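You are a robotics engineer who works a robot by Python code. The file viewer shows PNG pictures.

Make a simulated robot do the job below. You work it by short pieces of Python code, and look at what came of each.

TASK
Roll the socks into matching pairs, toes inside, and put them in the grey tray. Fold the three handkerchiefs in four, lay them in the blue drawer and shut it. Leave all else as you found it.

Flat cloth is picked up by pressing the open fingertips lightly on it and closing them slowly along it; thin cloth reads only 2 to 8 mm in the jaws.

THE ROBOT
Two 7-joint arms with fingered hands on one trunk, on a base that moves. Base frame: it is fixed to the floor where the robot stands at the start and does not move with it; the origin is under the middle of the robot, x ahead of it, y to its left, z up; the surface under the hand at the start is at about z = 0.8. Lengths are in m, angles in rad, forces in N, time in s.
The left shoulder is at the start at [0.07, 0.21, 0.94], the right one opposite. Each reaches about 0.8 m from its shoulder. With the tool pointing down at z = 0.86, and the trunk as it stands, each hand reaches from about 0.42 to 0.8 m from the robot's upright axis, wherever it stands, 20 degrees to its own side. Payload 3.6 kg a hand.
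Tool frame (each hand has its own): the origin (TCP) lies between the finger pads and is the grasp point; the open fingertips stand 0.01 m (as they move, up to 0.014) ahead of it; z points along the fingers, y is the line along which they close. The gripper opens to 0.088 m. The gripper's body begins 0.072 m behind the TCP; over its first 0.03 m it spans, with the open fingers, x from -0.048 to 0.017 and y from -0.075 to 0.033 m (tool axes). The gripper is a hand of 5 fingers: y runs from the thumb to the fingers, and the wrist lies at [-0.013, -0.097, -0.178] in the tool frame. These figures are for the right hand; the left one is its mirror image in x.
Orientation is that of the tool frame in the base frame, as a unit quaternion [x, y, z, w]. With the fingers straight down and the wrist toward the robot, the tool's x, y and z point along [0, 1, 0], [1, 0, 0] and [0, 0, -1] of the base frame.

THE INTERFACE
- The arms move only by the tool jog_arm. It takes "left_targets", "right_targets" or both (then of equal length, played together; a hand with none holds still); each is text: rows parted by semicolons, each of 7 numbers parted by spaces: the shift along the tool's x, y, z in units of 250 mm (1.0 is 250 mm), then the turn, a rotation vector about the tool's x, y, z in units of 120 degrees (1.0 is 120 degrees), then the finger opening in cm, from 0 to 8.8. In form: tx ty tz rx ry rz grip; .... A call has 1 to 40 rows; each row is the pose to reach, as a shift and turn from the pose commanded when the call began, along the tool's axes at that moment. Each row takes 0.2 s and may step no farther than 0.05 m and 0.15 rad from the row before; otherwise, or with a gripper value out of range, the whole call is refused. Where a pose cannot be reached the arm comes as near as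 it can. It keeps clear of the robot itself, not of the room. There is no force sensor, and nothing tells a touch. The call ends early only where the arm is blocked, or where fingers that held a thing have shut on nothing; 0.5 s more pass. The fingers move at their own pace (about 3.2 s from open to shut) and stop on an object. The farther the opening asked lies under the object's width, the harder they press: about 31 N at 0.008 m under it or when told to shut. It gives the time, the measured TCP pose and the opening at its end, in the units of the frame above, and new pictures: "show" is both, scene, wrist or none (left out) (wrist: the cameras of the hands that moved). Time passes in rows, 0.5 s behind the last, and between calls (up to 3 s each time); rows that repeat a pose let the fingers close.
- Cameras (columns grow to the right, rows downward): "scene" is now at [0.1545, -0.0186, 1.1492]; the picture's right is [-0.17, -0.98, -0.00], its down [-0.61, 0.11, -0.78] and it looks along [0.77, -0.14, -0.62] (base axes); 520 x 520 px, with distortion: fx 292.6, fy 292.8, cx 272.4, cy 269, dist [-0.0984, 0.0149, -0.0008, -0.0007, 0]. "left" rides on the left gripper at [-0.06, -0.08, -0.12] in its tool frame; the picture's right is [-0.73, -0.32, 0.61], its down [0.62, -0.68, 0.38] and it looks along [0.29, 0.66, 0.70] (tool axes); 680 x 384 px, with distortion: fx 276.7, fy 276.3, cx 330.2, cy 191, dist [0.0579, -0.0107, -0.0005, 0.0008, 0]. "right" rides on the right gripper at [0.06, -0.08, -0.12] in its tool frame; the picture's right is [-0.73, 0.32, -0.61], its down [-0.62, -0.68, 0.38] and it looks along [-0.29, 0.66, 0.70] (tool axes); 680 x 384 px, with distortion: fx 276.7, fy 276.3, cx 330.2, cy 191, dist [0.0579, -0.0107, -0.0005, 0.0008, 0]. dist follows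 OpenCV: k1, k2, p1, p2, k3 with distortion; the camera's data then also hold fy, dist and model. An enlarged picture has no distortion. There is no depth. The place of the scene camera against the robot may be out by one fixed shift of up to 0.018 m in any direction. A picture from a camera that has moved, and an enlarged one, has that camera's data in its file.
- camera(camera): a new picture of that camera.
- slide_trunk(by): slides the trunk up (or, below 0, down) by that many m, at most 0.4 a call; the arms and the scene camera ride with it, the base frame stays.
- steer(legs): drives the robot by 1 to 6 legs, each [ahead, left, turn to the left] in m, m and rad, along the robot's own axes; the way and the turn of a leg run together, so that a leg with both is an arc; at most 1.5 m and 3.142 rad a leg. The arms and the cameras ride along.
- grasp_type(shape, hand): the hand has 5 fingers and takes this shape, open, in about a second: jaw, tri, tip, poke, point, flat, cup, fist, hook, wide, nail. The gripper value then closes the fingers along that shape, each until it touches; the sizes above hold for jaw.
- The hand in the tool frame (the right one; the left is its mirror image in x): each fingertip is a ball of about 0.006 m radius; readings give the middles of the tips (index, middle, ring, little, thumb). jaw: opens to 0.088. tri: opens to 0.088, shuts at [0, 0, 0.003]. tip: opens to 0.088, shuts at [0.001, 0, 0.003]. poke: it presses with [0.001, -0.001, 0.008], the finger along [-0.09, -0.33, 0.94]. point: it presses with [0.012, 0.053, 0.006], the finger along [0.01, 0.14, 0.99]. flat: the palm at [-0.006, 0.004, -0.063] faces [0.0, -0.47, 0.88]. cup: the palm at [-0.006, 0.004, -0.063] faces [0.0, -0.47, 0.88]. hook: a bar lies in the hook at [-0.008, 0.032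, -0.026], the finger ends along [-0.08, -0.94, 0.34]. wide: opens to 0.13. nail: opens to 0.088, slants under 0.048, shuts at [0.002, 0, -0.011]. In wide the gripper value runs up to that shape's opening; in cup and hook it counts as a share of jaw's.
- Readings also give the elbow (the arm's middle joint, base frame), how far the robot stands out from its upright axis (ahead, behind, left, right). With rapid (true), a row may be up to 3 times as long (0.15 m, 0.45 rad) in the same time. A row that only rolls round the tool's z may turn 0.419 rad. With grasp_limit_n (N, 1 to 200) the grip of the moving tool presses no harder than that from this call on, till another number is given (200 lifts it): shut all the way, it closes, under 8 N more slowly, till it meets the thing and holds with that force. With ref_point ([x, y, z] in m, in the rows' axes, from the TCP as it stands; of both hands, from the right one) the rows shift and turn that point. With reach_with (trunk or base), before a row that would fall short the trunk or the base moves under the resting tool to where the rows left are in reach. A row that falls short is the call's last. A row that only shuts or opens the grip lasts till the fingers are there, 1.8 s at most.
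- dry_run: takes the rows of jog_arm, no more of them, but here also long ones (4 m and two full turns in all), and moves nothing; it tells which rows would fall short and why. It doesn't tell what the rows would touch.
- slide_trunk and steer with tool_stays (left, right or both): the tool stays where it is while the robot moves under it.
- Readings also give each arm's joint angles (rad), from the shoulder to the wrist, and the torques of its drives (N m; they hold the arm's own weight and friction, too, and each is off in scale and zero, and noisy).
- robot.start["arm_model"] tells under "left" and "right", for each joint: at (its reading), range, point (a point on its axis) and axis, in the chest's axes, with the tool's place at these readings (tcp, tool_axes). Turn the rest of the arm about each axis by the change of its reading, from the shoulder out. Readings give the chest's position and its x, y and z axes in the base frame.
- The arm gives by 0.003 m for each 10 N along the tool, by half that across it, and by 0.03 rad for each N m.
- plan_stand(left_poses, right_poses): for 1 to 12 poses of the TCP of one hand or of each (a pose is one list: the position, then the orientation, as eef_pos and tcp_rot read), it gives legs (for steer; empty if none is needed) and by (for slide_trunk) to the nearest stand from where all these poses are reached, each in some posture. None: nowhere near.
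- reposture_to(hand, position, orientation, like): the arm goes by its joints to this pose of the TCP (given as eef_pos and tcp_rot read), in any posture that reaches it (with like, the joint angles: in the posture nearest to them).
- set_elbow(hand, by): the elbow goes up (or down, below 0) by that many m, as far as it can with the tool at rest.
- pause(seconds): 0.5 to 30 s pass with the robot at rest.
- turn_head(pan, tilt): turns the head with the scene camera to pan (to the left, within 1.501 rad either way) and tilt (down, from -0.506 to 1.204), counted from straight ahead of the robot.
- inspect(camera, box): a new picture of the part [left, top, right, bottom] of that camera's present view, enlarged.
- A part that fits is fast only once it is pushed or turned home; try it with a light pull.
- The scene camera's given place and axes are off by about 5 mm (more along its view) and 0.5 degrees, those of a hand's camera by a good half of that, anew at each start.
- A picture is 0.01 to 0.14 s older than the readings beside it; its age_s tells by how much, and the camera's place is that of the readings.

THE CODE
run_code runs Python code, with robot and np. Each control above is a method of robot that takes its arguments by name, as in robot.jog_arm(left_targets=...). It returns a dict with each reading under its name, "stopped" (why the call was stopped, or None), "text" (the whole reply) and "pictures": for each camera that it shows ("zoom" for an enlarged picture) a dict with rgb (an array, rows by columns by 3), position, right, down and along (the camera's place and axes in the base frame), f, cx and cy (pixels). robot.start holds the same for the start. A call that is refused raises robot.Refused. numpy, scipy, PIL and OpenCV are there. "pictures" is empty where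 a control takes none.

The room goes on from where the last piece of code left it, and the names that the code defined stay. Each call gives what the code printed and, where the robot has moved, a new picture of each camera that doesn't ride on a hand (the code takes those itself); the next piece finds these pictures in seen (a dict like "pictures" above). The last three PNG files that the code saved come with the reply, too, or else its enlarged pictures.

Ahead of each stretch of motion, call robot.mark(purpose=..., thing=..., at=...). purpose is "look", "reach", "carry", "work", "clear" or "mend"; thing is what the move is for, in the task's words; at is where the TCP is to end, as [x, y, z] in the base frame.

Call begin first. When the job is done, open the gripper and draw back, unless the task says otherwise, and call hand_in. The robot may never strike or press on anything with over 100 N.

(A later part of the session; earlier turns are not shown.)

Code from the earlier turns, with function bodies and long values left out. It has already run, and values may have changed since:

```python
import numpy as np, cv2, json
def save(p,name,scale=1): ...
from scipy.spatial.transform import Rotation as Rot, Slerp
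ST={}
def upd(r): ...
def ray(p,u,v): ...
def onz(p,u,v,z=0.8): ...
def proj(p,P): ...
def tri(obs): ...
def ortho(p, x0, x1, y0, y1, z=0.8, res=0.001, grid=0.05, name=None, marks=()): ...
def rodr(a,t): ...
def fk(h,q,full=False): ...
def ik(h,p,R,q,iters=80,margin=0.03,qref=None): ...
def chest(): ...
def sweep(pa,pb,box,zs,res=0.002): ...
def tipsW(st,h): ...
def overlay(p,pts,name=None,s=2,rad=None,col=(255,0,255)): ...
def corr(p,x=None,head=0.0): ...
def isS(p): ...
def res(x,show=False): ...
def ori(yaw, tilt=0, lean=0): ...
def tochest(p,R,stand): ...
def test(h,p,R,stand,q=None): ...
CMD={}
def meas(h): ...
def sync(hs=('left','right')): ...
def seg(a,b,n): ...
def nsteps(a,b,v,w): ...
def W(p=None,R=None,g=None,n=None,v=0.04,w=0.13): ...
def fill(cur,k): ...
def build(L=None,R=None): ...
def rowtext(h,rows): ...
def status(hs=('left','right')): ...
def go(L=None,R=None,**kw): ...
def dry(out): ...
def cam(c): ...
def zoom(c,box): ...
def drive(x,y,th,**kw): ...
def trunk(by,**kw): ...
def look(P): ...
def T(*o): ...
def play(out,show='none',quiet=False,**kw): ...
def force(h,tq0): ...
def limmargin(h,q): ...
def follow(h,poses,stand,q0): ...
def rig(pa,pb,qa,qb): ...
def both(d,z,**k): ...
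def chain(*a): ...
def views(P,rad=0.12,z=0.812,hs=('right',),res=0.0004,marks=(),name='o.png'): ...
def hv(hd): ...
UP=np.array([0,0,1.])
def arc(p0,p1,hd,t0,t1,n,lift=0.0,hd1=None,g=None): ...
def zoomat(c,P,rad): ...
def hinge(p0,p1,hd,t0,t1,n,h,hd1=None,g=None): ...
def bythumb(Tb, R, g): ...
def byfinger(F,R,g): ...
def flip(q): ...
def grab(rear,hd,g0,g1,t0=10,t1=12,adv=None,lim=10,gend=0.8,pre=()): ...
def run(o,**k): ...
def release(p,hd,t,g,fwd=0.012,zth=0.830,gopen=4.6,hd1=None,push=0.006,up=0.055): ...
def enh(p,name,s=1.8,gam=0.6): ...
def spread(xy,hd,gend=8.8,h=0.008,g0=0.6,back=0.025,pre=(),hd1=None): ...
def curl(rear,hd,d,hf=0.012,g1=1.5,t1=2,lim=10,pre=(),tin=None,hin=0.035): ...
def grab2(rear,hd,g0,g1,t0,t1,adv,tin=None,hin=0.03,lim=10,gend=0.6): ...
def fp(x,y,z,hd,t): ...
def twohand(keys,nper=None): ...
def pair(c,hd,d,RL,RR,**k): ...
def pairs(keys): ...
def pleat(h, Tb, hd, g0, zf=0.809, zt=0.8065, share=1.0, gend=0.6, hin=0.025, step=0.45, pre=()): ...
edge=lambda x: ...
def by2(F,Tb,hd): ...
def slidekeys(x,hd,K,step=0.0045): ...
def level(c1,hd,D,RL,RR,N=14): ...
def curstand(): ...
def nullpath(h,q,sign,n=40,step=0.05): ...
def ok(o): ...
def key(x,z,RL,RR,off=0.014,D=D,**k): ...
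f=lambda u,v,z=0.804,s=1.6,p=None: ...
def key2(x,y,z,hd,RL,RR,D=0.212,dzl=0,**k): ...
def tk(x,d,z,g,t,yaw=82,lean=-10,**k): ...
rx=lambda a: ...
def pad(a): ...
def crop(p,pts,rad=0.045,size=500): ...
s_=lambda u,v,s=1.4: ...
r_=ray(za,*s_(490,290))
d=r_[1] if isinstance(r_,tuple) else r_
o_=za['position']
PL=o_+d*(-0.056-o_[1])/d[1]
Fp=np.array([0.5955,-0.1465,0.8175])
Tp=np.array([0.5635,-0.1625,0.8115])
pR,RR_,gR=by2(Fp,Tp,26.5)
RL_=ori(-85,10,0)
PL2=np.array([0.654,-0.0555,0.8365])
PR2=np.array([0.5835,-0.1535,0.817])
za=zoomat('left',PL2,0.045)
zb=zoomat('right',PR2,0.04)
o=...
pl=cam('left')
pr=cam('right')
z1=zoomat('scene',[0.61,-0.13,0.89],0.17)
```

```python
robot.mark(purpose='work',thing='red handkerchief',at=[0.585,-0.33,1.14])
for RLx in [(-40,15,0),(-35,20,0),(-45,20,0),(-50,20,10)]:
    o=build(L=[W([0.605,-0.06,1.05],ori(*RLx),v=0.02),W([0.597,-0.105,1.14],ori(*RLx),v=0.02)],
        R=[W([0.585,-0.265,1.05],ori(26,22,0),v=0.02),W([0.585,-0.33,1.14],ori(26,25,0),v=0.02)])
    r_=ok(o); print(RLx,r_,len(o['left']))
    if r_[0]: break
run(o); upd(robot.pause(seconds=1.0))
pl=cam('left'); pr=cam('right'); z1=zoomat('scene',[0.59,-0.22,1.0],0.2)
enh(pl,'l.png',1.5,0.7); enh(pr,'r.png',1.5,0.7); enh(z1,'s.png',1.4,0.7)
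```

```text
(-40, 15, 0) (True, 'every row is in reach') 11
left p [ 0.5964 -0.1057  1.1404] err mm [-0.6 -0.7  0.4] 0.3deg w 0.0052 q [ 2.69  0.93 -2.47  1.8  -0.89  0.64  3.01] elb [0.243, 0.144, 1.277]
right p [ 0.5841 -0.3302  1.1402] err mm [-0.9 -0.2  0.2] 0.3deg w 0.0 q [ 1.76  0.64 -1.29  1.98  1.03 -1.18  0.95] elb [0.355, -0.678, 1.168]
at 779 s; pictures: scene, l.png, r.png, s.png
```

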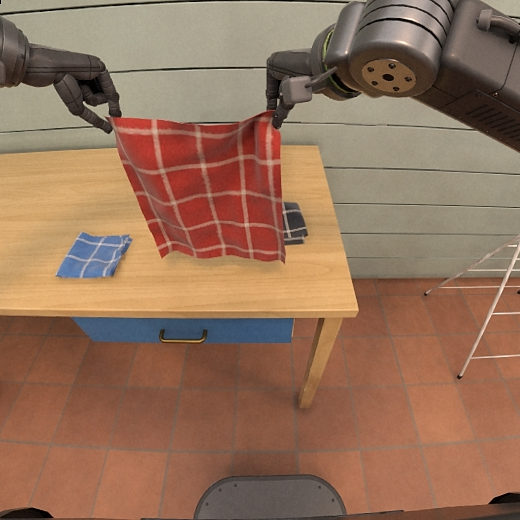

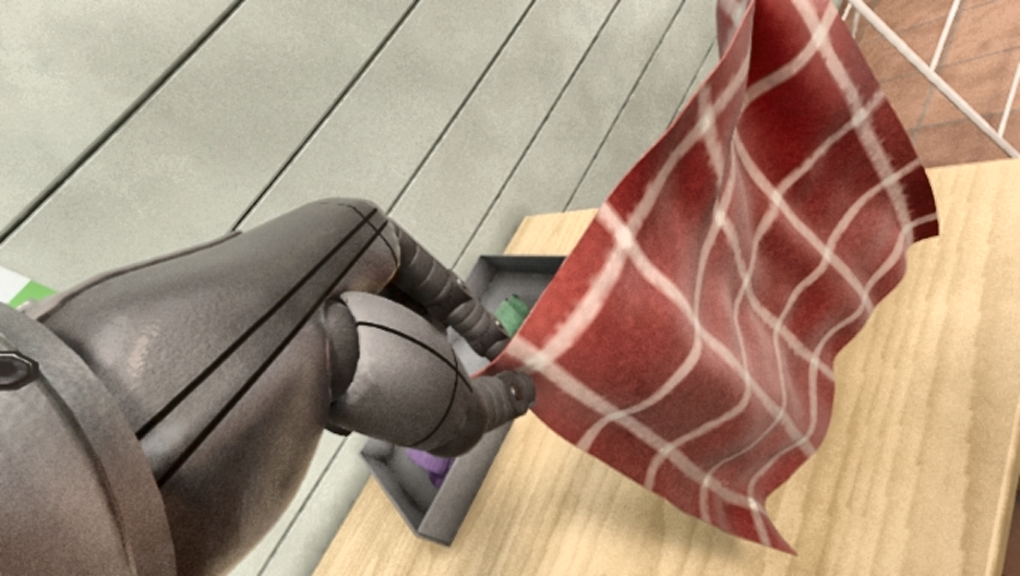

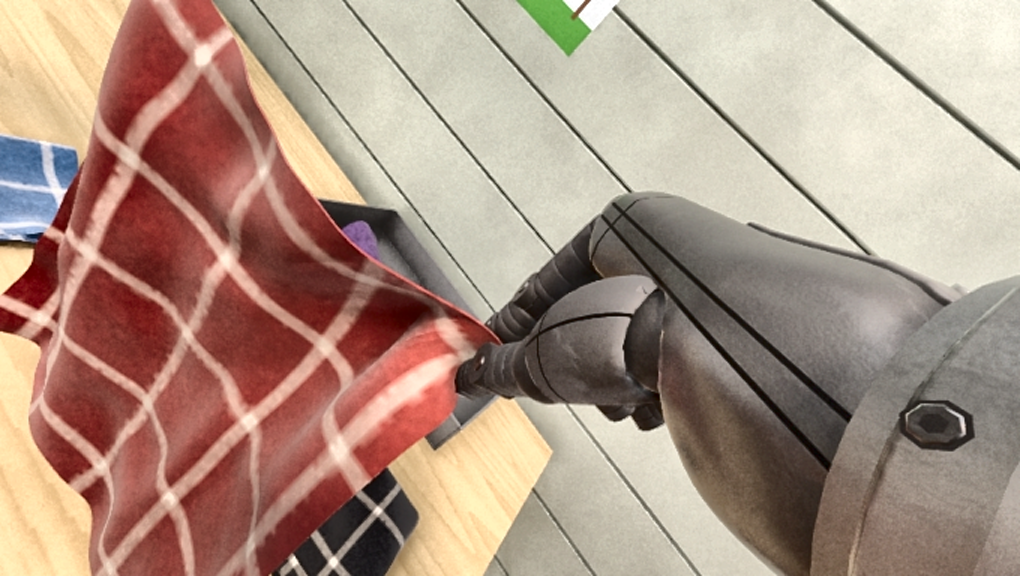

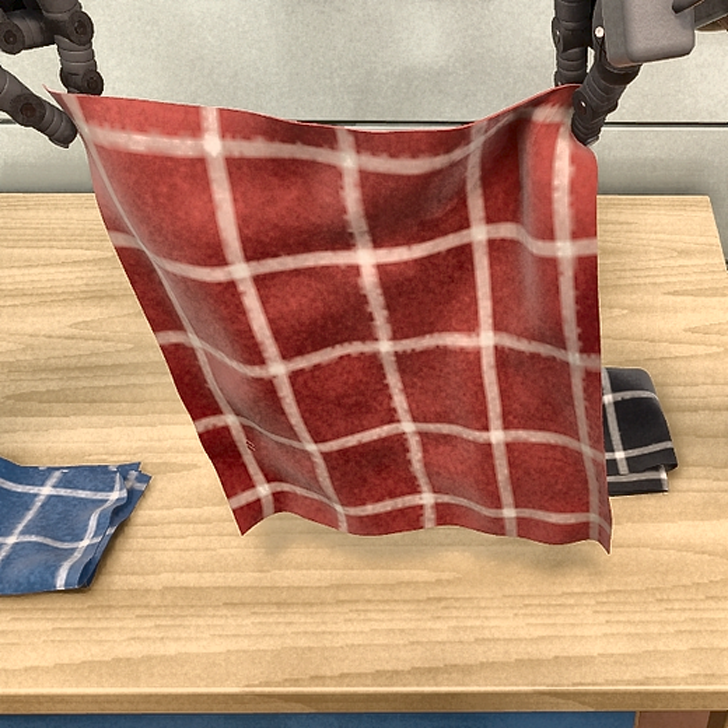

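```python
BR=T((z1,611,555,1.4),(pl,937,235,1.5)); BL=T((z1,245,536,1.4),(pl,797,555,1.5),(pr,3,331,1.5))
print('right side mid'); T((z1,599,246,1.4),(pr,360,487,1.5))
print('top s2'); T((z1,209,108,1.4),(pl,605,205,1.5))
XS=[(0.54,1.13),(0.502,1.085),(0.52,1.048),(0.61,0.985),(0.70,0.925),(0.665,0.895),(0.615,0.875),(0.58,0.853),(0.555,0.825)]
st=curstand(); D=0.237; n_=hv(87.5)
for h,c in (('right',[(26,25,0),(26,35,0),(20,40,0),(15,45,0),(30,40,-10)]),('left',[(-40,15,0),(-45,25,0),(-55,25,0),(-30,30,0),(-20,35,0),(-10,35,-10),(-20,30,-20)])):
    for a in c:
        poses=[(np.array([x,edge(x)-0.012,z])+(D*n_ if h=='left' else 0),ori(*a)) for x,z in XS]
        Q,E=follow(h,poses,st,ST[h+'_joint angles']); print(h,a,np.round(E*1000).astype(int),'q5',np.round(Q[[1,4,8],4],2),'q6',np.round(Q[[1,4,8],5],2),'q7',np.round(Q[[1,4,8],6],2))
```

```text
[ 0.5428 -0.3477  0.8947] [1.5 1.5]
[ 0.5885 -0.112   0.8782] [2.8 7.5 5.7]
right side mid
[ 0.545  -0.3351  1.1009] [0.1 0.1]
top s2
[ 0.5773 -0.1722  1.149 ] [1.3 1.3]
right (26, 25, 0) [0 0 0 0 0 0 0 0 0] q5 [1.28 1.19 0.29] q6 [-0.89 -0.43 -0.42] q7 [0.62 0.3  0.99]
right (26, 35, 0) [0 0 0 0 0 0 0 0 0] q5 [ 1.05  0.76 -0.05] q6 [-0.66 -0.2  -0.3 ] q7 [0.76 0.71 1.13]
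right (20, 40, 0) [0 7 0 0 0 0 0 0 0] q5 [ 0.74  0.16 -0.55] q6 [-0.7  -0.31 -0.44] q7 [1.04 1.22 1.62]
right (15, 45, 0) [ 0 27 10  0  0  0  0  0  0] q5 [ 0.52 -0.13 -0.77] q6 [-0.74 -0.41 -0.57] q7 [1.2  1.41 1.78]
right (30, 40, -10) [0 6 0 0 0 0 0 0 0] q5 [ 0.75  0.15 -0.55] q6 [-0.66 -0.27 -0.39] q7 [0.89 1.1  1.46]
left (-40, 15, 0) [37 62 64 38  3 21 46 64  0] q5 [-0.43 -0.64 -0.02] q6 [ 0.22  0.05 -0.55] q7 [2.97 2.97 2.16]
left (-45, 25, 0) [22 51 53  0  0  0  0  0  0] q5 [-0.57 -0.41 -0.44] q6 [ 0.02 -0.06 -0.61] q7 [2.97 2.43 2.35]
left (-55, 25, 0) [0 8 0 0 0 0 0 0 0] q5 [-0.71 -0.49 -0.57] q6 [-0.    0.21 -0.32] q7 [2.97 2.24 2.21]
left (-30, 30, 0) [ 92 119 118   0   0   0   0   0   0] q5 [-0.4  -0.05 -0.24] q6 [-0.12 -0.46 -1.01] q7 [2.97 2.33 2.32]
left (-20, 35, 0) [0 0 0 0 0 0 0 0 0] q5 [ 0.5   0.04 -0.15] q6 [-0.88 -0.74 -1.3 ] q7 [2.43 2.45 2.42]
left (-10, 35, -10) [0 0 0 0 0 0 0 0 0] q5 [ 0.51  0.05 -0.14] q6 [-0.93 -0.78 -1.34] q7 [2.57 2.6  2.58]
left (-20, 30, -20) [54  0  0  0  0  0  0  0  0] q5 [ 0.26 -0.27 -0.45] q6 [-0.56 -0.33 -0.82] q7 [2.49 2.59 2.51]
at 779 s; pictures: none, as the robot has not moved
```

```python
def key3(x,z,RL,RR,D=0.237,hd=87.5,off=0.012,**k):
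    p=np.array([x,edge(x)-off,z]); return W(p+D*hv(hd),RL,**k),W(p,RR,**k)
RRa=ori(20,28,0); RRb=ori(18,40,0)
for La,Lb,Lc in [((-55,25,0),(-45,28,0),(-30,38,-10)),((-50,30,-10),(-35,32,-10),(-25,38,-15)),((-30,35,-10),(-20,35,-10),(-20,38,-15)),((-45,35,-15),(-30,35,-15),(-25,40,-15)),((-60,20,0),(-50,25,0),(-40,35,-5))]:
    ks=[key3(0.54,1.13,ori(*La),RRa,v=0.025),key3(0.51,1.085,ori(*La),RRa,v=0.02),key3(0.525,1.048,ori(*La),RRa,v=0.02),key3(0.61,0.985,ori(*Lb),RRa,v=0.025),key3(0.70,0.925,ori(*Lb),RRa,v=0.025),key3(0.615,0.875,ori(*Lc),RRb,v=0.025),key3(0.555,0.825,ori(*Lc),RRb,v=0.025)]
    o=pairs(ks); print(La,Lb,Lc,len(o['left']),ok(o))
```

```text
(-55, 25, 0) (-45, 28, 0) (-30, 38, -10) 31 (True, 'every row is in reach')
(-50, 30, -10) (-35, 32, -10) (-25, 38, -15) 31 (True, 'every row is in reach')
(-30, 35, -10) (-20, 35, -10) (-20, 38, -15) 31 (False, 'left hand would fall short: row 2, 3, 4, 5, 6, 7, 8, 9, 10, 11, 12, 13, 14, 15, 16, 17, 18, 19, 20, 21, 22, 23, 24, 25 (row 2: joint 3, 7 at its end (1 is at the shoulder')
(-45, 35, -15) (-30, 35, -15) (-25, 40, -15) 31 (True, 'every row is in reach')
(-60, 20, 0) (-50, 25, 0) (-40, 35, -5) 31 (True, 'every row is in reach')
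at 781 s; pictures: scene
```

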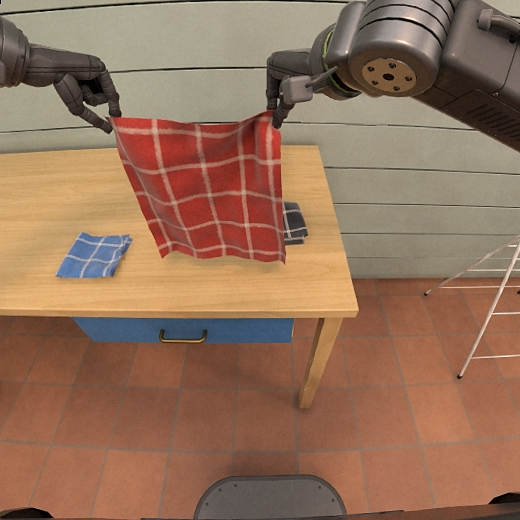

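```python
La,Lb,Lc=ori(-50,30,-10),ori(-35,32,-10),ori(-25,38,-15); RRa=ori(15,26,0)
robot.mark(purpose='work',thing='red handkerchief',at=[0.53,edge(0.53)-0.012,1.095])
o=pairs([key3(0.545,1.125,La,RRa,D=0.230,v=0.016),key3(0.53,1.098,La,RRa,D=0.237,v=0.008)]); print(ok(o),len(o['left']))
run(o); upd(robot.pause(seconds=1.0))
pl=cam('left'); pr=cam('right'); z1=zoomat('scene',[0.53,-0.39,0.97],0.2)
enh(pl,'l.png',1.5,0.7); enh(pr,'r.png',1.5,0.7); enh(z1,'s.png',1.4,0.7)
```

```text
(True, 'every row is in reach') 16
left p [ 0.5396 -0.2754  1.0978] err mm [-0.7 -0.9 -0.2] 0.2deg w 0.0052 q [ 2.51  0.76 -2.41  2.1  -0.41  0.04  2.66] elb [0.29, 0.104, 1.288]
right p [ 0.5293 -0.5122  1.0979] err mm [-0.7 -0.9 -0.1] 0.1deg w 0.0 q [ 1.64  1.26 -1.23  2.33  1.06 -1.08  0.9 ] elb [0.211, -0.796, 1.128]
at 786 s; pictures: scene, l.png, r.png, s.png
```

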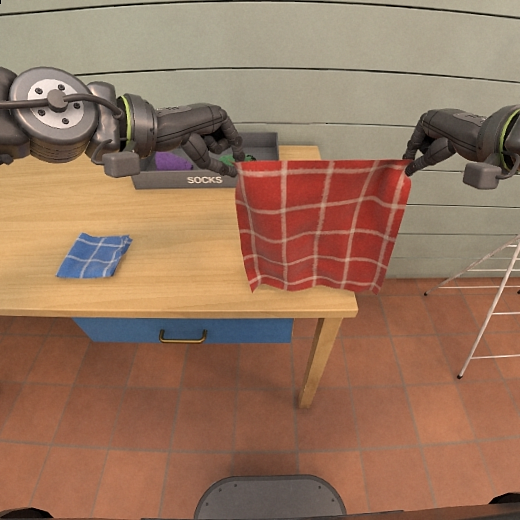

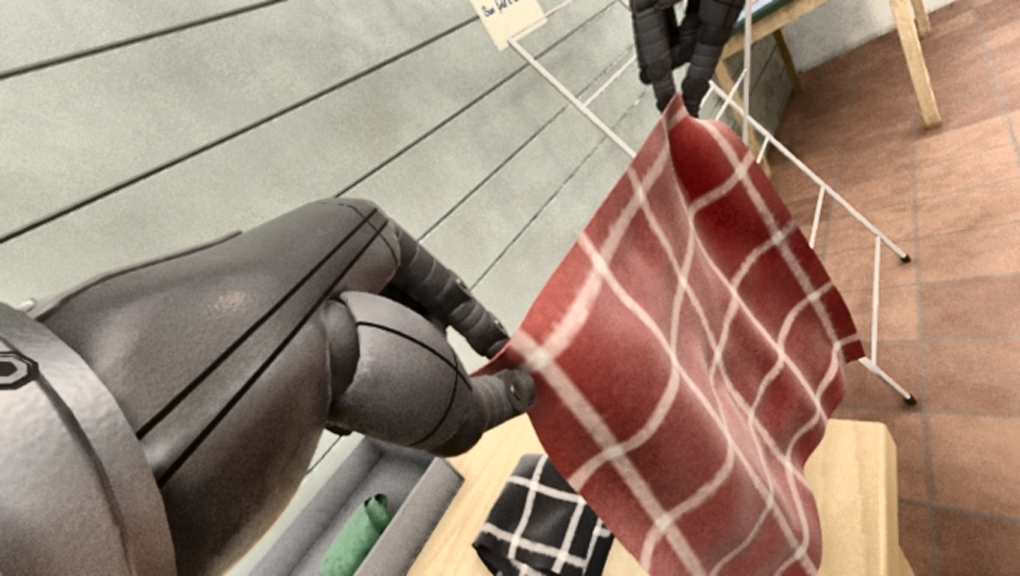

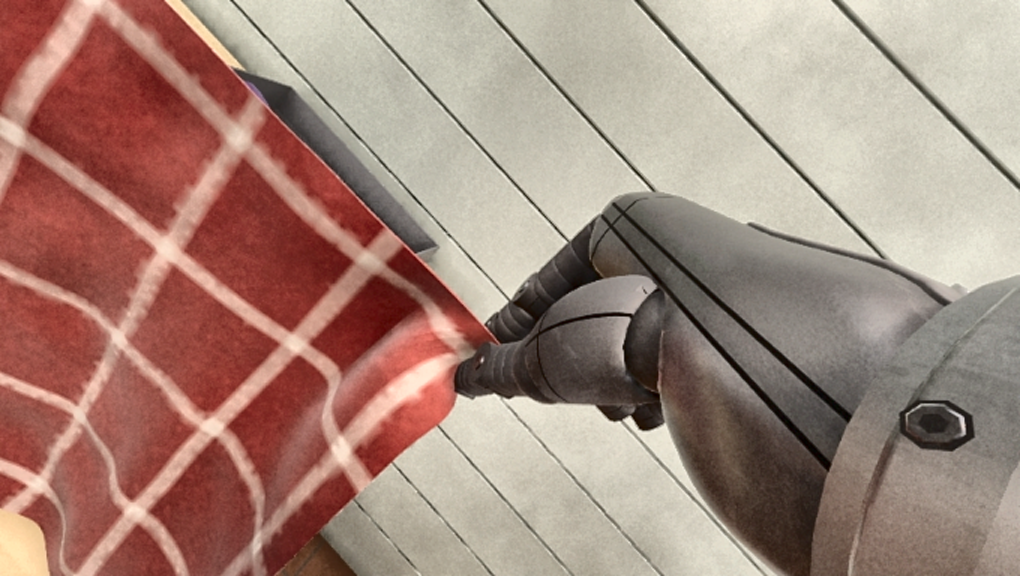

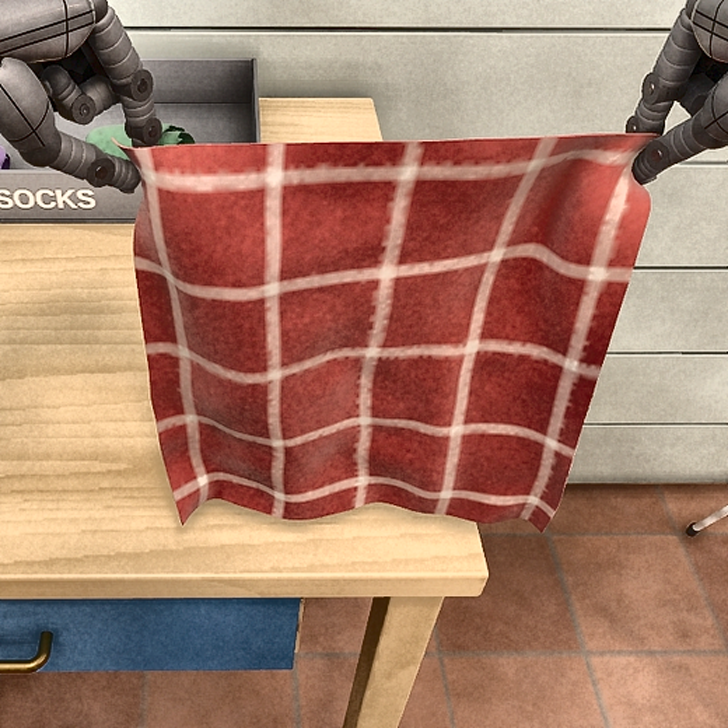

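```python
BR=T((z1,545,533,1.4),(pl,862,357,1.5))
print('s4 bottom cross'); T((z1,444,496,1.4),(pl,822,396,1.5))
g=lambda u,v,z: np.round(onz(z1,*s_(u,v),z),4)
for u_,v_ in [(181,526),(210,503),(280,519),(368,506),(440,514),(500,522),(545,533)]: print(g(u_,v_,0.840))
print('table front',g(20,574,0.802),g(480,575,0.802),'right',g(478,525,0.802))
```

```text
[ 0.4938 -0.5218  0.8505] [1.7 1.7]
s4 bottom cross
[ 0.509  -0.4535  0.8791] [0.3 0.3]
[ 0.5256 -0.2837  0.84  ]
[ 0.544  -0.3043  0.84  ]
[ 0.5269 -0.3513  0.84  ]
[ 0.5339 -0.4132  0.84  ]
[ 0.5236 -0.4614  0.84  ]
[ 0.514  -0.5007  0.84  ]
[ 0.5028 -0.5285  0.84  ]
table front [ 0.52   -0.1691  0.802 ] [ 0.4968 -0.4908  0.802 ] right [ 0.5398 -0.5007  0.802 ]
at 786 s; pictures: none, as the robot has not moved
```

```python
robot.mark(purpose='work',thing='red handkerchief',at=[0.70,edge(0.70)-0.010,0.918])
ks=[key3(0.518,1.074,La,RRa,v=0.008,off=0.011),key3(0.52,1.058,La,RRa,v=0.008,off=0.011),key3(0.538,1.036,La,RRa,v=0.012,off=0.011),key3(0.622,0.975,Lb,RRa,v=0.016,off=0.010),key3(0.70,0.92,Lb,RRa,v=0.016,off=0.010)]
o=pairs(ks); print(ok(o),len(o['left']))
run(o)
pl=cam('left'); pr=cam('right'); z1=zoomat('scene',[0.61,-0.39,0.84],0.18)
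enh(pl,'l.png',1.5,0.7); enh(pr,'r.png',1.5,0.7); enh(z1,'s.png',1.6,0.7)
```

```text
(True, 'every row is in reach') 23
left p [ 0.7092 -0.283   0.9203] err mm [-1.1  0.   0.3] 0.1deg w 0.0052 q [ 1.72  0.57 -2.1   1.51 -0.35 -0.16  2.31] elb [0.403, 0.045, 1.136]
right p [ 0.6991 -0.5201  0.9206] err mm [-0.9 -0.3  0.6] 0.1deg w 0.0 q [ 1.35  0.92 -1.48  1.67  0.64 -0.58  0.9 ] elb [0.301, -0.741, 1.066]
at 791 s; pictures: scene, l.png, r.png, s.png
```

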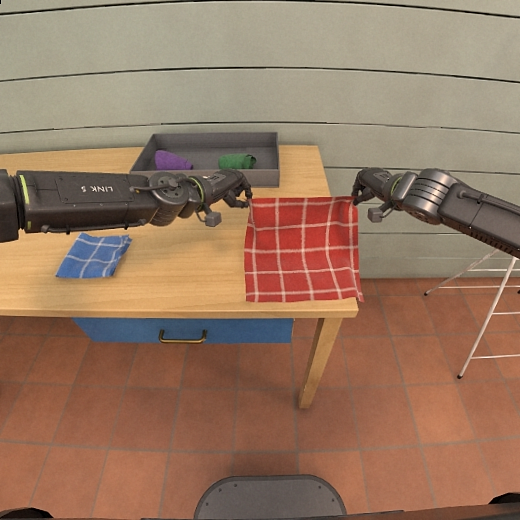

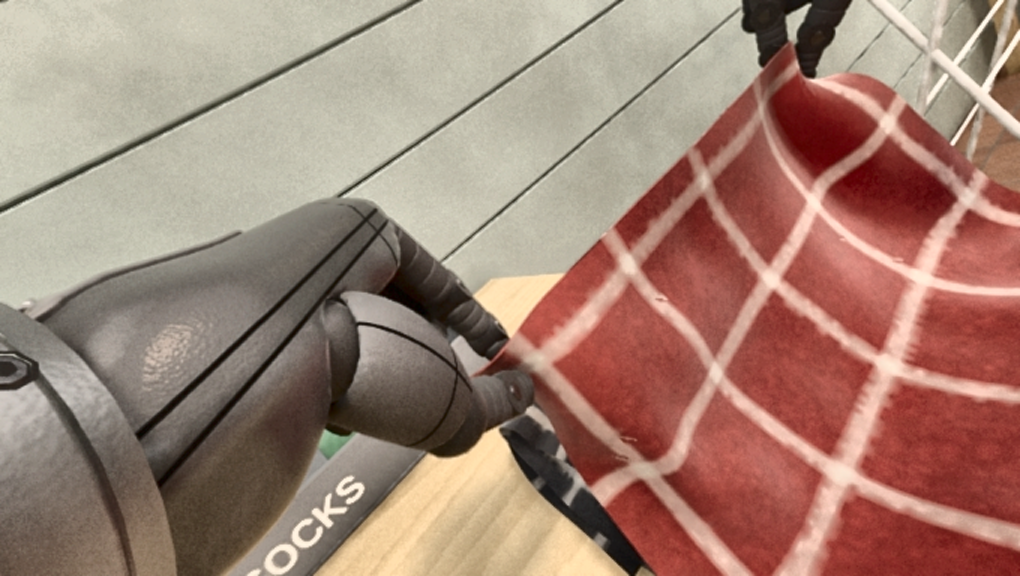

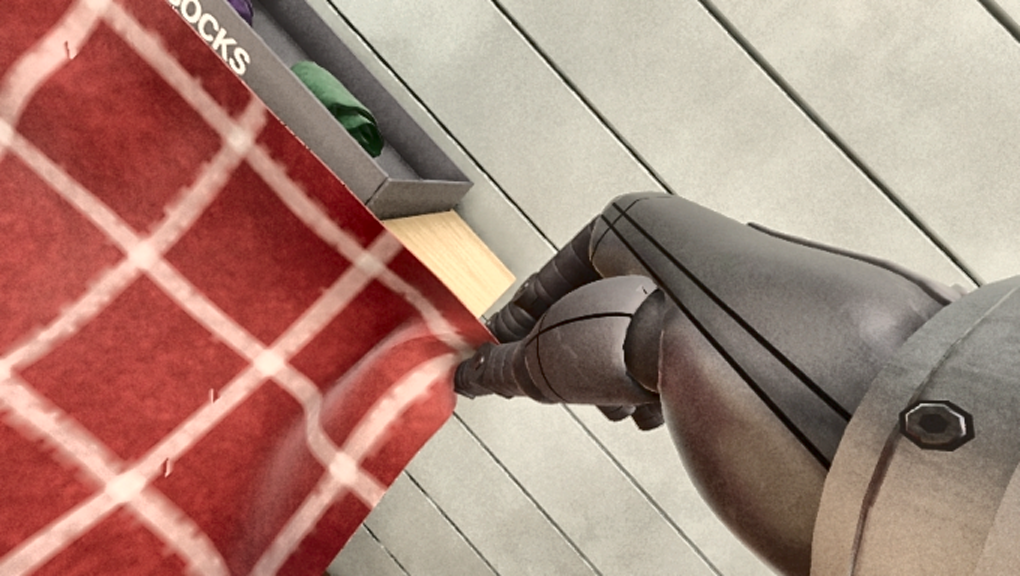

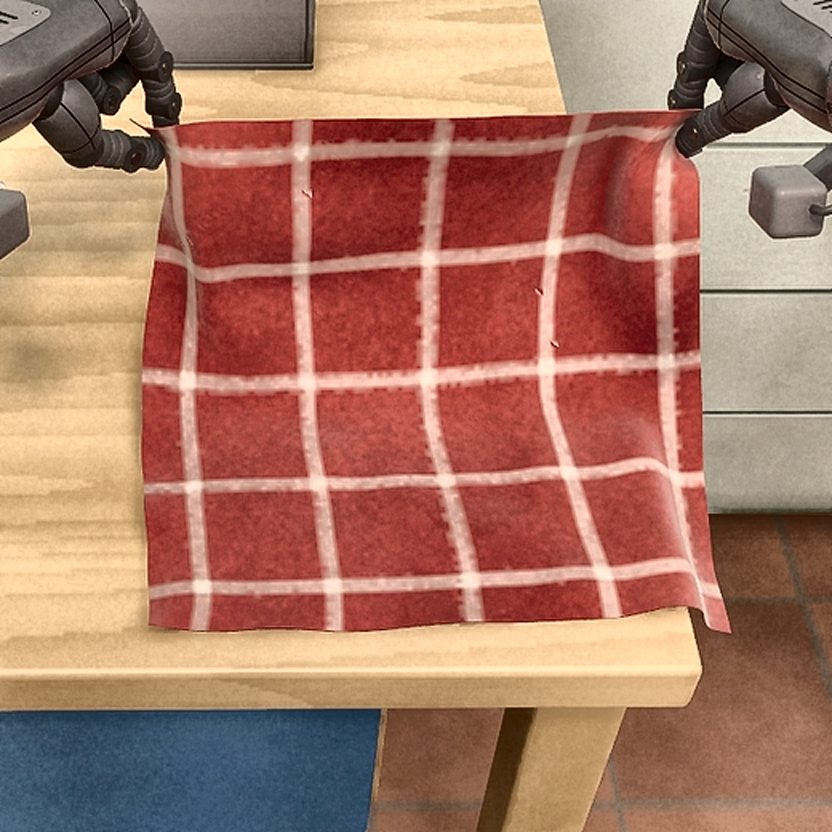

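```python
f=lambda u,v,z=0.804,s=1.6: np.round(onz(z1,*s_(u,v,s),z),4)
for nme,(u_,v_) in dict(cornerL=(148,625),x11=(201,587),x12=(332,585),x13=(470,580),x14=(606,573),e1=(200,630),e2=(334,631),e3=(476,621),e4=(613,618),x21=(193,486),x22=(318,484),x23=(446,481),x24=(568,471),tabedge=(690,608),tabfront=(400,668)).items():
    print(nme,f(u_,v_))
print('cornerR',f(732,634,0.78))
print('b3 s3'); T((z1,428,377,1.6),(pl,885,366,1.5)) 
print('top s3'); T((z1,444,119,1.6),(pl,607,233,1.5)) 
print('top s3 r'); T((z1,444,119,1.6),(pr,260,103,1.5)) 
print('top cross s3 r'); T((z1,441,148,1.6),(pr,240,138,1.5)) 
print('b4 s3 r'); T((z1,429,258,1.6),(pr,141,254,1.5)) 
print('b3 s3 r'); T((z1,428,377,1.6),(pr,0,380,1.5)) 
print('b3 s4 r'); T((z1,547,368,1.6),(pr,124,489,1.5)) 
```

```text
cornerL [ 0.5332 -0.2702  0.804 ]
x11 [ 0.5514 -0.293   0.804 ]
x12 [ 0.5486 -0.3491  0.804 ]
x13 [ 0.5472 -0.4086  0.804 ]
x14 [ 0.5469 -0.4679  0.804 ]
e1 [ 0.5292 -0.2918  0.804 ]
e2 [ 0.5248 -0.3476  0.804 ]
e3 [ 0.5257 -0.4076  0.804 ]
e4 [ 0.5233 -0.4655  0.804 ]
x21 [ 0.6086 -0.2915  0.804 ]
x22 [ 0.6059 -0.3483  0.804 ]
x23 [ 0.6037 -0.4067  0.804 ]
x24 [ 0.6059 -0.4636  0.804 ]
tabedge [ 0.5261 -0.4993  0.804 ]
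tabfront [ 0.5047 -0.3727  0.804 ]
cornerR [ 0.5277 -0.5239  0.78  ]
b3 s3
[ 0.6604 -0.4051  0.8118] [2.1 2.1]
top s3
[ 0.7712 -0.4205  0.8916] [8. 8.]
top s3 r
[ 0.6939 -0.4068  0.9347] [1.8 1.8]
top cross s3 r
[ 0.694  -0.4071  0.92  ] [1.5 1.5]
b4 s3 r
[ 0.6855 -0.4059  0.8642] [2.1 2.1]
b3 s3 r
[ 0.6608 -0.4075  0.8105] [2.8 2.8]
b3 s4 r
[ 0.6561 -0.4632  0.8184] [2.3 2.3]
at 791 s; pictures: none, as the robot has not moved
```

```python
RRb=ori(15,38,0)
robot.mark(purpose='work',thing='red handkerchief',at=[0.556,-0.521,0.824])
k2=lambda x,z,RL,RR,**k:key2(x,-0.5205,z,87.8,RL,RR,D=0.237,**k)
ks=[k2(0.665,0.908,Lb,RRa,v=0.012),k2(0.622,0.888,Lc,ori(15,32,0),v=0.013),k2(0.585,0.858,Lc,RRb,v=0.012),k2(0.565,0.836,Lc,RRb,v=0.009),k2(0.557,0.825,Lc,RRb,v=0.006)]
o=pairs(ks); print(ok(o),len(o['left']))
run(o)
pl=cam('left'); pr=cam('right'); z1=zoomat('scene',[0.59,-0.40,0.81],0.17)
enh(pl,'l.png',1.5,0.7); enh(pr,'r.png',1.5,0.7); enh(z1,'s.png',1.6,0.7)
```

```text
(True, 'every row is in reach') 19
left p [ 0.5651 -0.2835  0.8252] err mm [-1.   0.2  0.2] 0.2deg w 0.0052 q [ 1.44  0.71 -2.15  2.   -0.61 -0.82  2.31] elb [0.377, 0.085, 1.061]
right p [ 0.5563 -0.5208  0.8249] err mm [-0.7 -0.3 -0.1] 0.2deg w 0.0 q [ 0.59  1.16 -1.17  2.1  -0.49 -0.61  1.65] elb [0.184, -0.781, 0.996]
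at 795 s; pictures: scene, l.png, r.png, s.png
```

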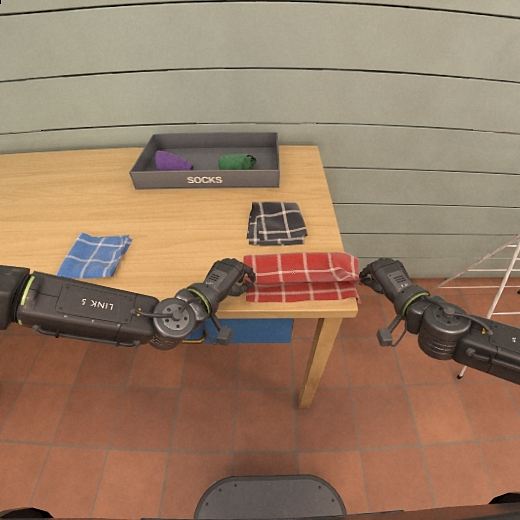

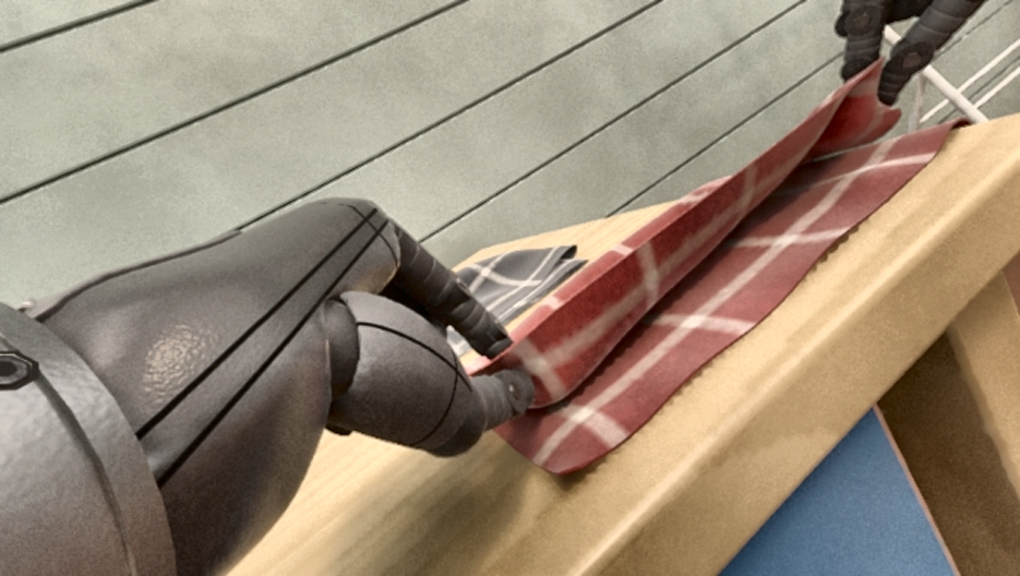

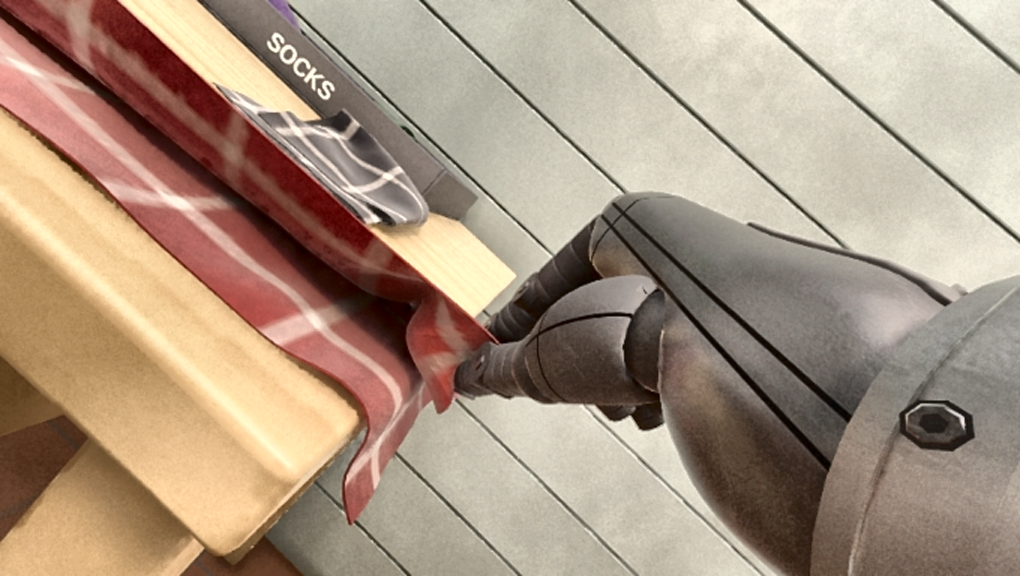

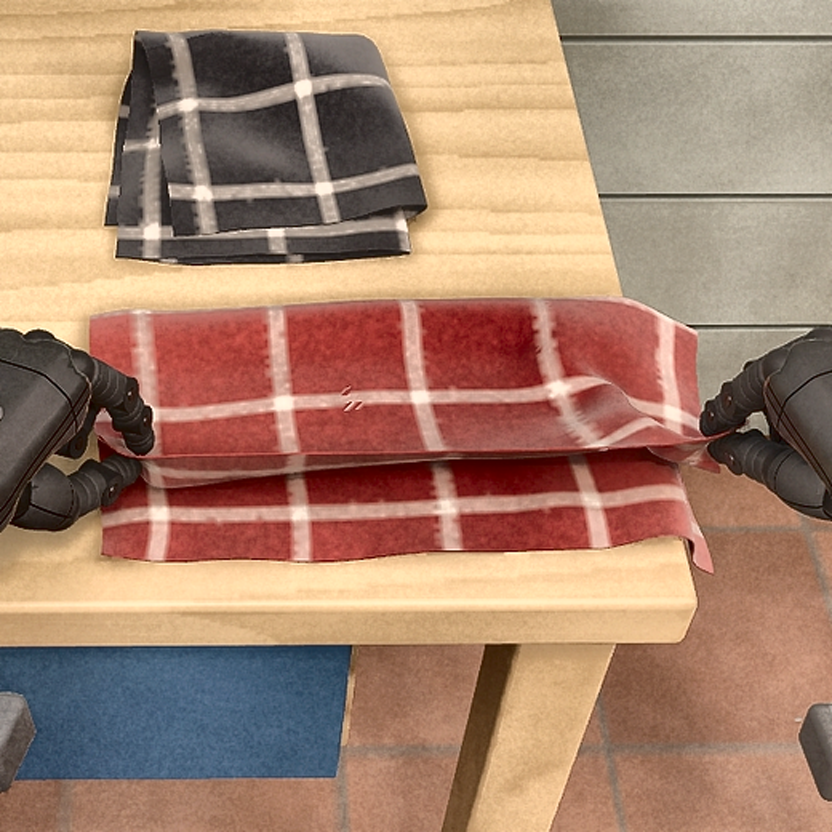

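```python
for nme,(u_,v_,z_) in dict(b4s1=(150,416,0.807),b4s2=(284,403,0.807),b4s3=(419,398,0.807),b4s4=(556,389,0.809),apex3=(409,299,0.814),apexL=(90,318,0.814),e1=(155,560,0.804),e3=(451,551,0.804),e4=(600,548,0.804),b1s3=(447,510,0.804),cL=(102,555,0.804)).items(): print(nme,f(u_,v_,z_))
```

```text
b4s1 [ 0.6001 -0.2918  0.807 ]
b4s2 [ 0.6034 -0.3482  0.807 ]
b4s3 [ 0.6022 -0.4052  0.807 ]
b4s4 [ 0.6015 -0.4633  0.809 ]
apex3 [ 0.6538 -0.4079  0.814 ]
apexL [ 0.6517 -0.2678  0.814 ]
e1 [ 0.5293 -0.2913  0.804 ]
e3 [ 0.5256 -0.4066  0.804 ]
e4 [ 0.523 -0.465  0.804]
b1s3 [ 0.5454 -0.4082  0.804 ]
cL [ 0.5331 -0.2708  0.804 ]
at 795 s; pictures: none, as the robot has not moved
```

```python
robot.mark(purpose='clear',thing='red handkerchief',at=[0.585,-0.60,0.85])
Ks={}
for h,sg in (('left',1),('right',-1)):
    p0,R0,g0=CMD[h]; Tb=p0-R0[:,1]*0.0065+R0[:,2]*0.002; ks=[]
    for s in np.arange(1,6)/5:
        g=2.2*s; ks.append(W(bythumb(Tb+s*np.array([-0.014,0.005*sg,0]),R0,g),R0,g))
    pe=ks[-1]['p']
    ks+=[W(pe+[-0.014,0.020*sg,0.002],v=0.006),W(pe+[-0.022,0.040*sg,0.012],g=3,v=0.010)]
    Ks[h]=ks
Ks['left']+=[W([0.54,-0.19,0.89],ori(-40,30,-10),g=4,v=0.02),W([0.55,-0.15,0.93],ori(-55,25,0),g=5,v=0.02)]
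Ks['right']+=[W([0.55,-0.595,0.855],ori(45,38,-5),g=5,v=0.02),W([0.583,-0.59,0.85],ori(80,38,-10),g=7,v=0.02)]
o=build(L=Ks['left'],R=Ks['right']); print(ok(o),len(o['left']))
run(o)
upd(robot.grasp_type(shape='jaw',hand='right')); CMD['right'][2]=8.8
zb=zoomat('right',[0.59,-0.52,0.795],0.09); z1=zoomat('scene',[0.59,-0.41,0.81],0.17); za=zoomat('left',[0.59,-0.40,0.81],0.13)
enh(za,'a.png',1.4,0.7); enh(zb,'b.png',1.4,0.7); enh(z1,'s.png',1.6,0.7)
```

```text
(True, 'every row is in reach') 22
left p [ 0.549  -0.1497  0.9298] err mm [-1.   0.3 -0.2] 0.3deg w 0.0488 q [ 2.19  1.11 -2.52  2.09 -0.4   0.07  1.98] elb [0.275, 0.174, 1.18]
right p [ 0.5828 -0.5898  0.85  ] err mm [-0.2  0.2  0. ] 0.4deg w 0.0699 q [ 0.59  0.82 -0.43  1.17 -0.93  1.33  1.5 ] elb [0.241, -0.728, 0.944]
at 802 s; pictures: scene, a.png, b.png, s.png
```

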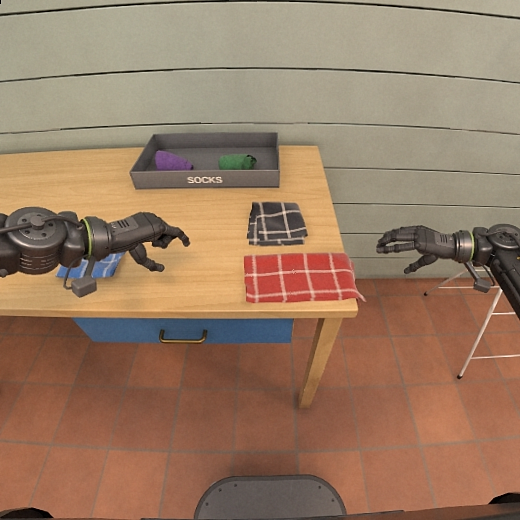

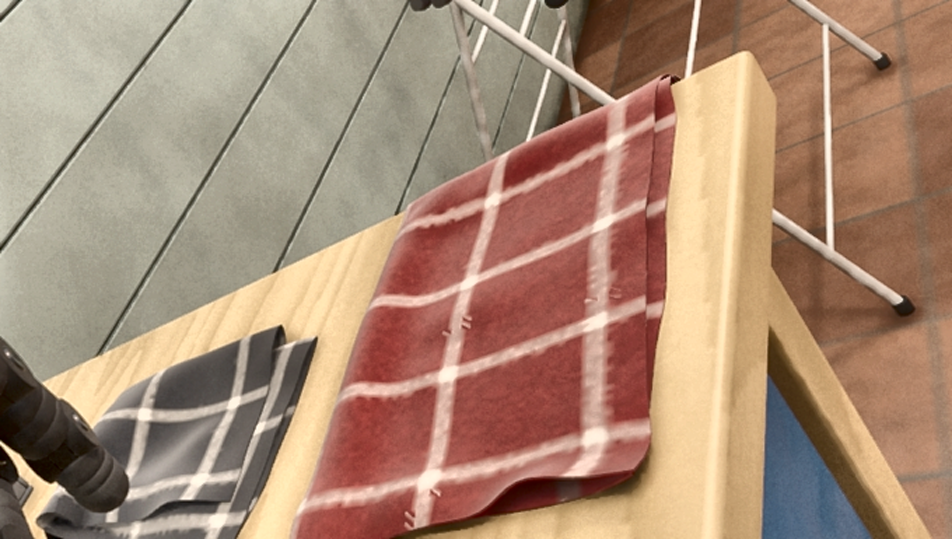

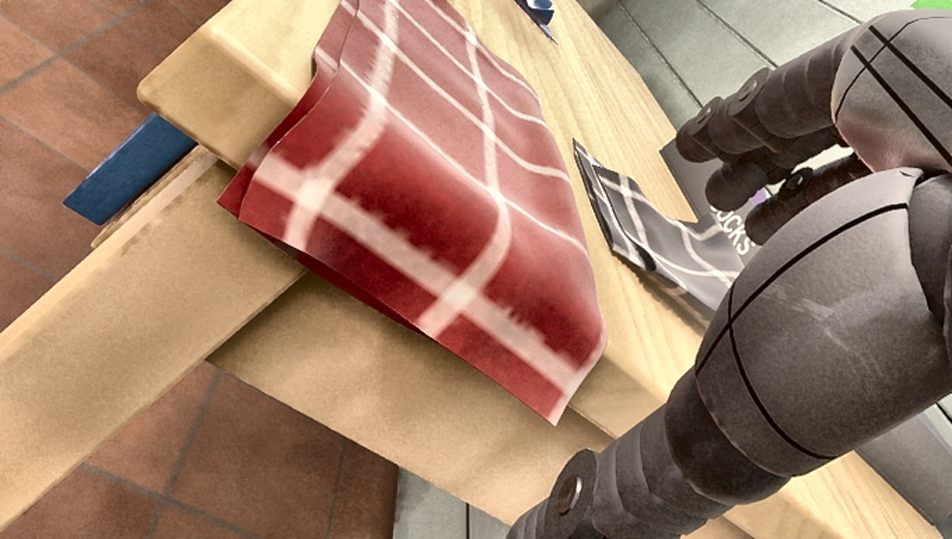

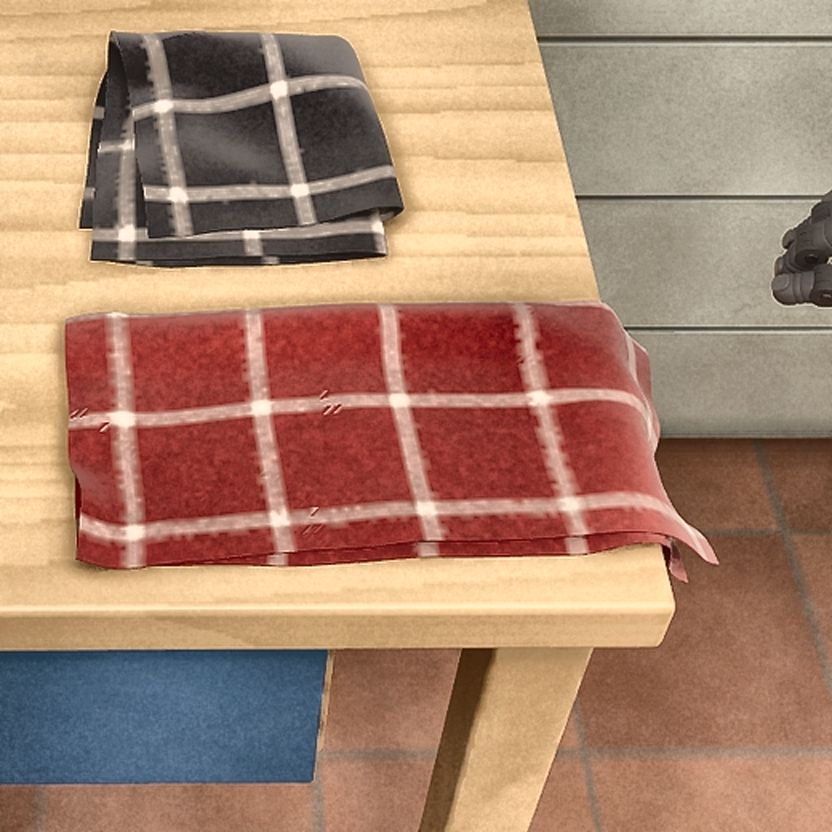

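```python
print('near top corner'); T((zb,238,217,1.4),(z1,720,563,1.6))
print('near low corner'); T((zb,217,202,1.4),(z1,686,583,1.6))
print('cross b4'); T((zb,456,297,1.4),(z1,648,418,1.6))
print('edge b4'); T((zb,425,333,1.4),(z1,655,442,1.6))
print('far corner'); T((zb,555,425,1.4),(z1,650,372,1.6))
print('cross b5'); T((zb,315,192,1.4),(z1,686,525,1.6))
print('b4s4'); T((zb,495,200,1.4),(z1,540,399,1.6))
print('table corner low', onz(zb,*s_(138,95),0.79), 'edge by cam', onz(zb,*s_(316,68),0.802), onz(zb,*s_(610,345),0.802), edge(0.53),edge(0.66))
def rplan(xg,yaw,lean,t0):
    Rk=[tk(xg,-0.070,0.765,7.6,t0-4,yaw,lean,v=0.025),tk(xg,-0.045,0.750,7.8,t0,yaw,lean,v=0.02),tk(xg,-0.012,0.750,7.8,t0,yaw,lean,v=0.02),tk(xg,-0.016,0.809,0.5,t0-5,yaw,lean,v=0.02)]
    Rg=Rk[-1]['R']; rx=lambda a:Rot.from_euler('x',a,degrees=True).as_matrix()@Rg
    for y,z,a in [(-0.508,0.848,-10),(-0.484,0.881,-25),(-0.44,0.897,-45),(-0.392,0.890,-62),(-0.354,0.871,-75),(-0.31,0.836,-82)]: Rk.append(W([xg,y,z],rx(a),v=0.025))
    return build(R=Rk)
for a in [(82,-10,50),(78,-10,50),(75,-15,50),(70,-15,50),(82,-20,50)]:
    o=rplan(0.592,*a); print(a,len(o['right']),ok(o))
```

```text
near top corner
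[ 0.5289 -0.5308  0.7767] [2.8 2.8]
near low corner
[ 0.5256 -0.5177  0.7688] [2.6 2.6]
cross b4
[ 0.5981 -0.5164  0.7854] [4.2 4.2]
edge b4
[ 0.5968 -0.5223  0.7717] [3.2 3.2]
far corner
[ 0.6468 -0.534   0.7715] [3.7 3.7]
cross b5
[ 0.5411 -0.5174  0.7873] [2.9 2.9]
b4s4
[ 0.6029 -0.4677  0.8   ] [1.7 1.7]
table corner low [ 0.4919 -0.5349  0.79  ] edge by cam [ 0.5205 -0.4861  0.802 ] [ 0.6521 -0.5172  0.802 ] -0.49926000000000004 -0.50732
(82, -10, 50) 26 (True, 'every row is in reach')
(78, -10, 50) 26 (True, 'every row is in reach')
(75, -15, 50) 26 (True, 'every row is in reach')
(70, -15, 50) 26 (True, 'every row is in reach')
(82, -20, 50) 26 (True, 'every row is in reach')
at 802 s; pictures: scene
```

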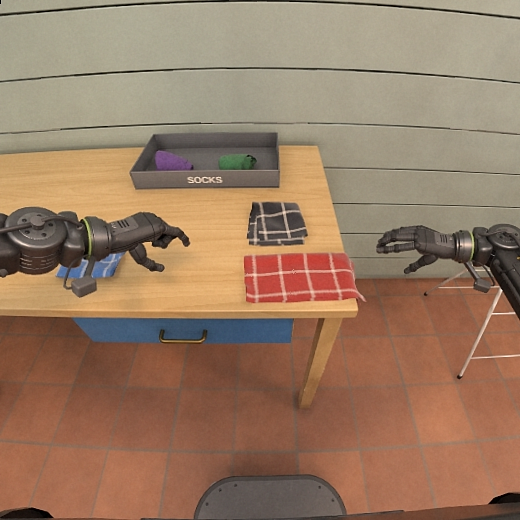

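```python
xg=0.592
robot.mark(purpose='reach',thing='red handkerchief end',at=[0.592,-0.513,0.815])
for t0,yaw in [(60,80),(58,76),(55,76)]:
    Rk=[tk(xg,-0.065,0.762,7.0,t0-8,yaw,v=0.02),tk(xg,-0.040,0.752,6.8,t0,yaw,v=0.012),tk(xg,-0.010,0.752,6.8,t0,yaw,v=0.008)]
    o=build(R=Rk); r_=ok(o); print(t0,yaw,r_,len(o['right']))
    if r_[0]: break
run(o,grasp_limit_n=12)
zb=zoomat('right',[0.59,-0.51,0.775],0.06); z1=zoomat('scene',[0.59,-0.51,0.78],0.08)
enh(zb,'b.png',1.4,0.7); enh(z1,'s.png',1.4,0.7); print(np.round(tipsW(ST,'right'),4), zb['position'])
```

```text
60 80 (True, 'every row is in reach') 10
right p [ 0.5942 -0.4943  0.7876] err mm [-0.7  0.5 -0.5] 0.3deg w 0.0599 q [ 0.64  0.62 -0.79  0.87 -0.39  1.31  1.06] elb [0.273, -0.674, 0.912]
[[ 0.594  -0.4693  0.8183]
 [ 0.6067 -0.4769  0.8187]
 [ 0.6191 -0.481   0.8251]
 [ 0.627  -0.4961  0.833 ]
 [ 0.591  -0.5045  0.7622]] [ 0.4933 -0.6127  0.7721]
at 804 s; pictures: scene, b.png, s.png
```

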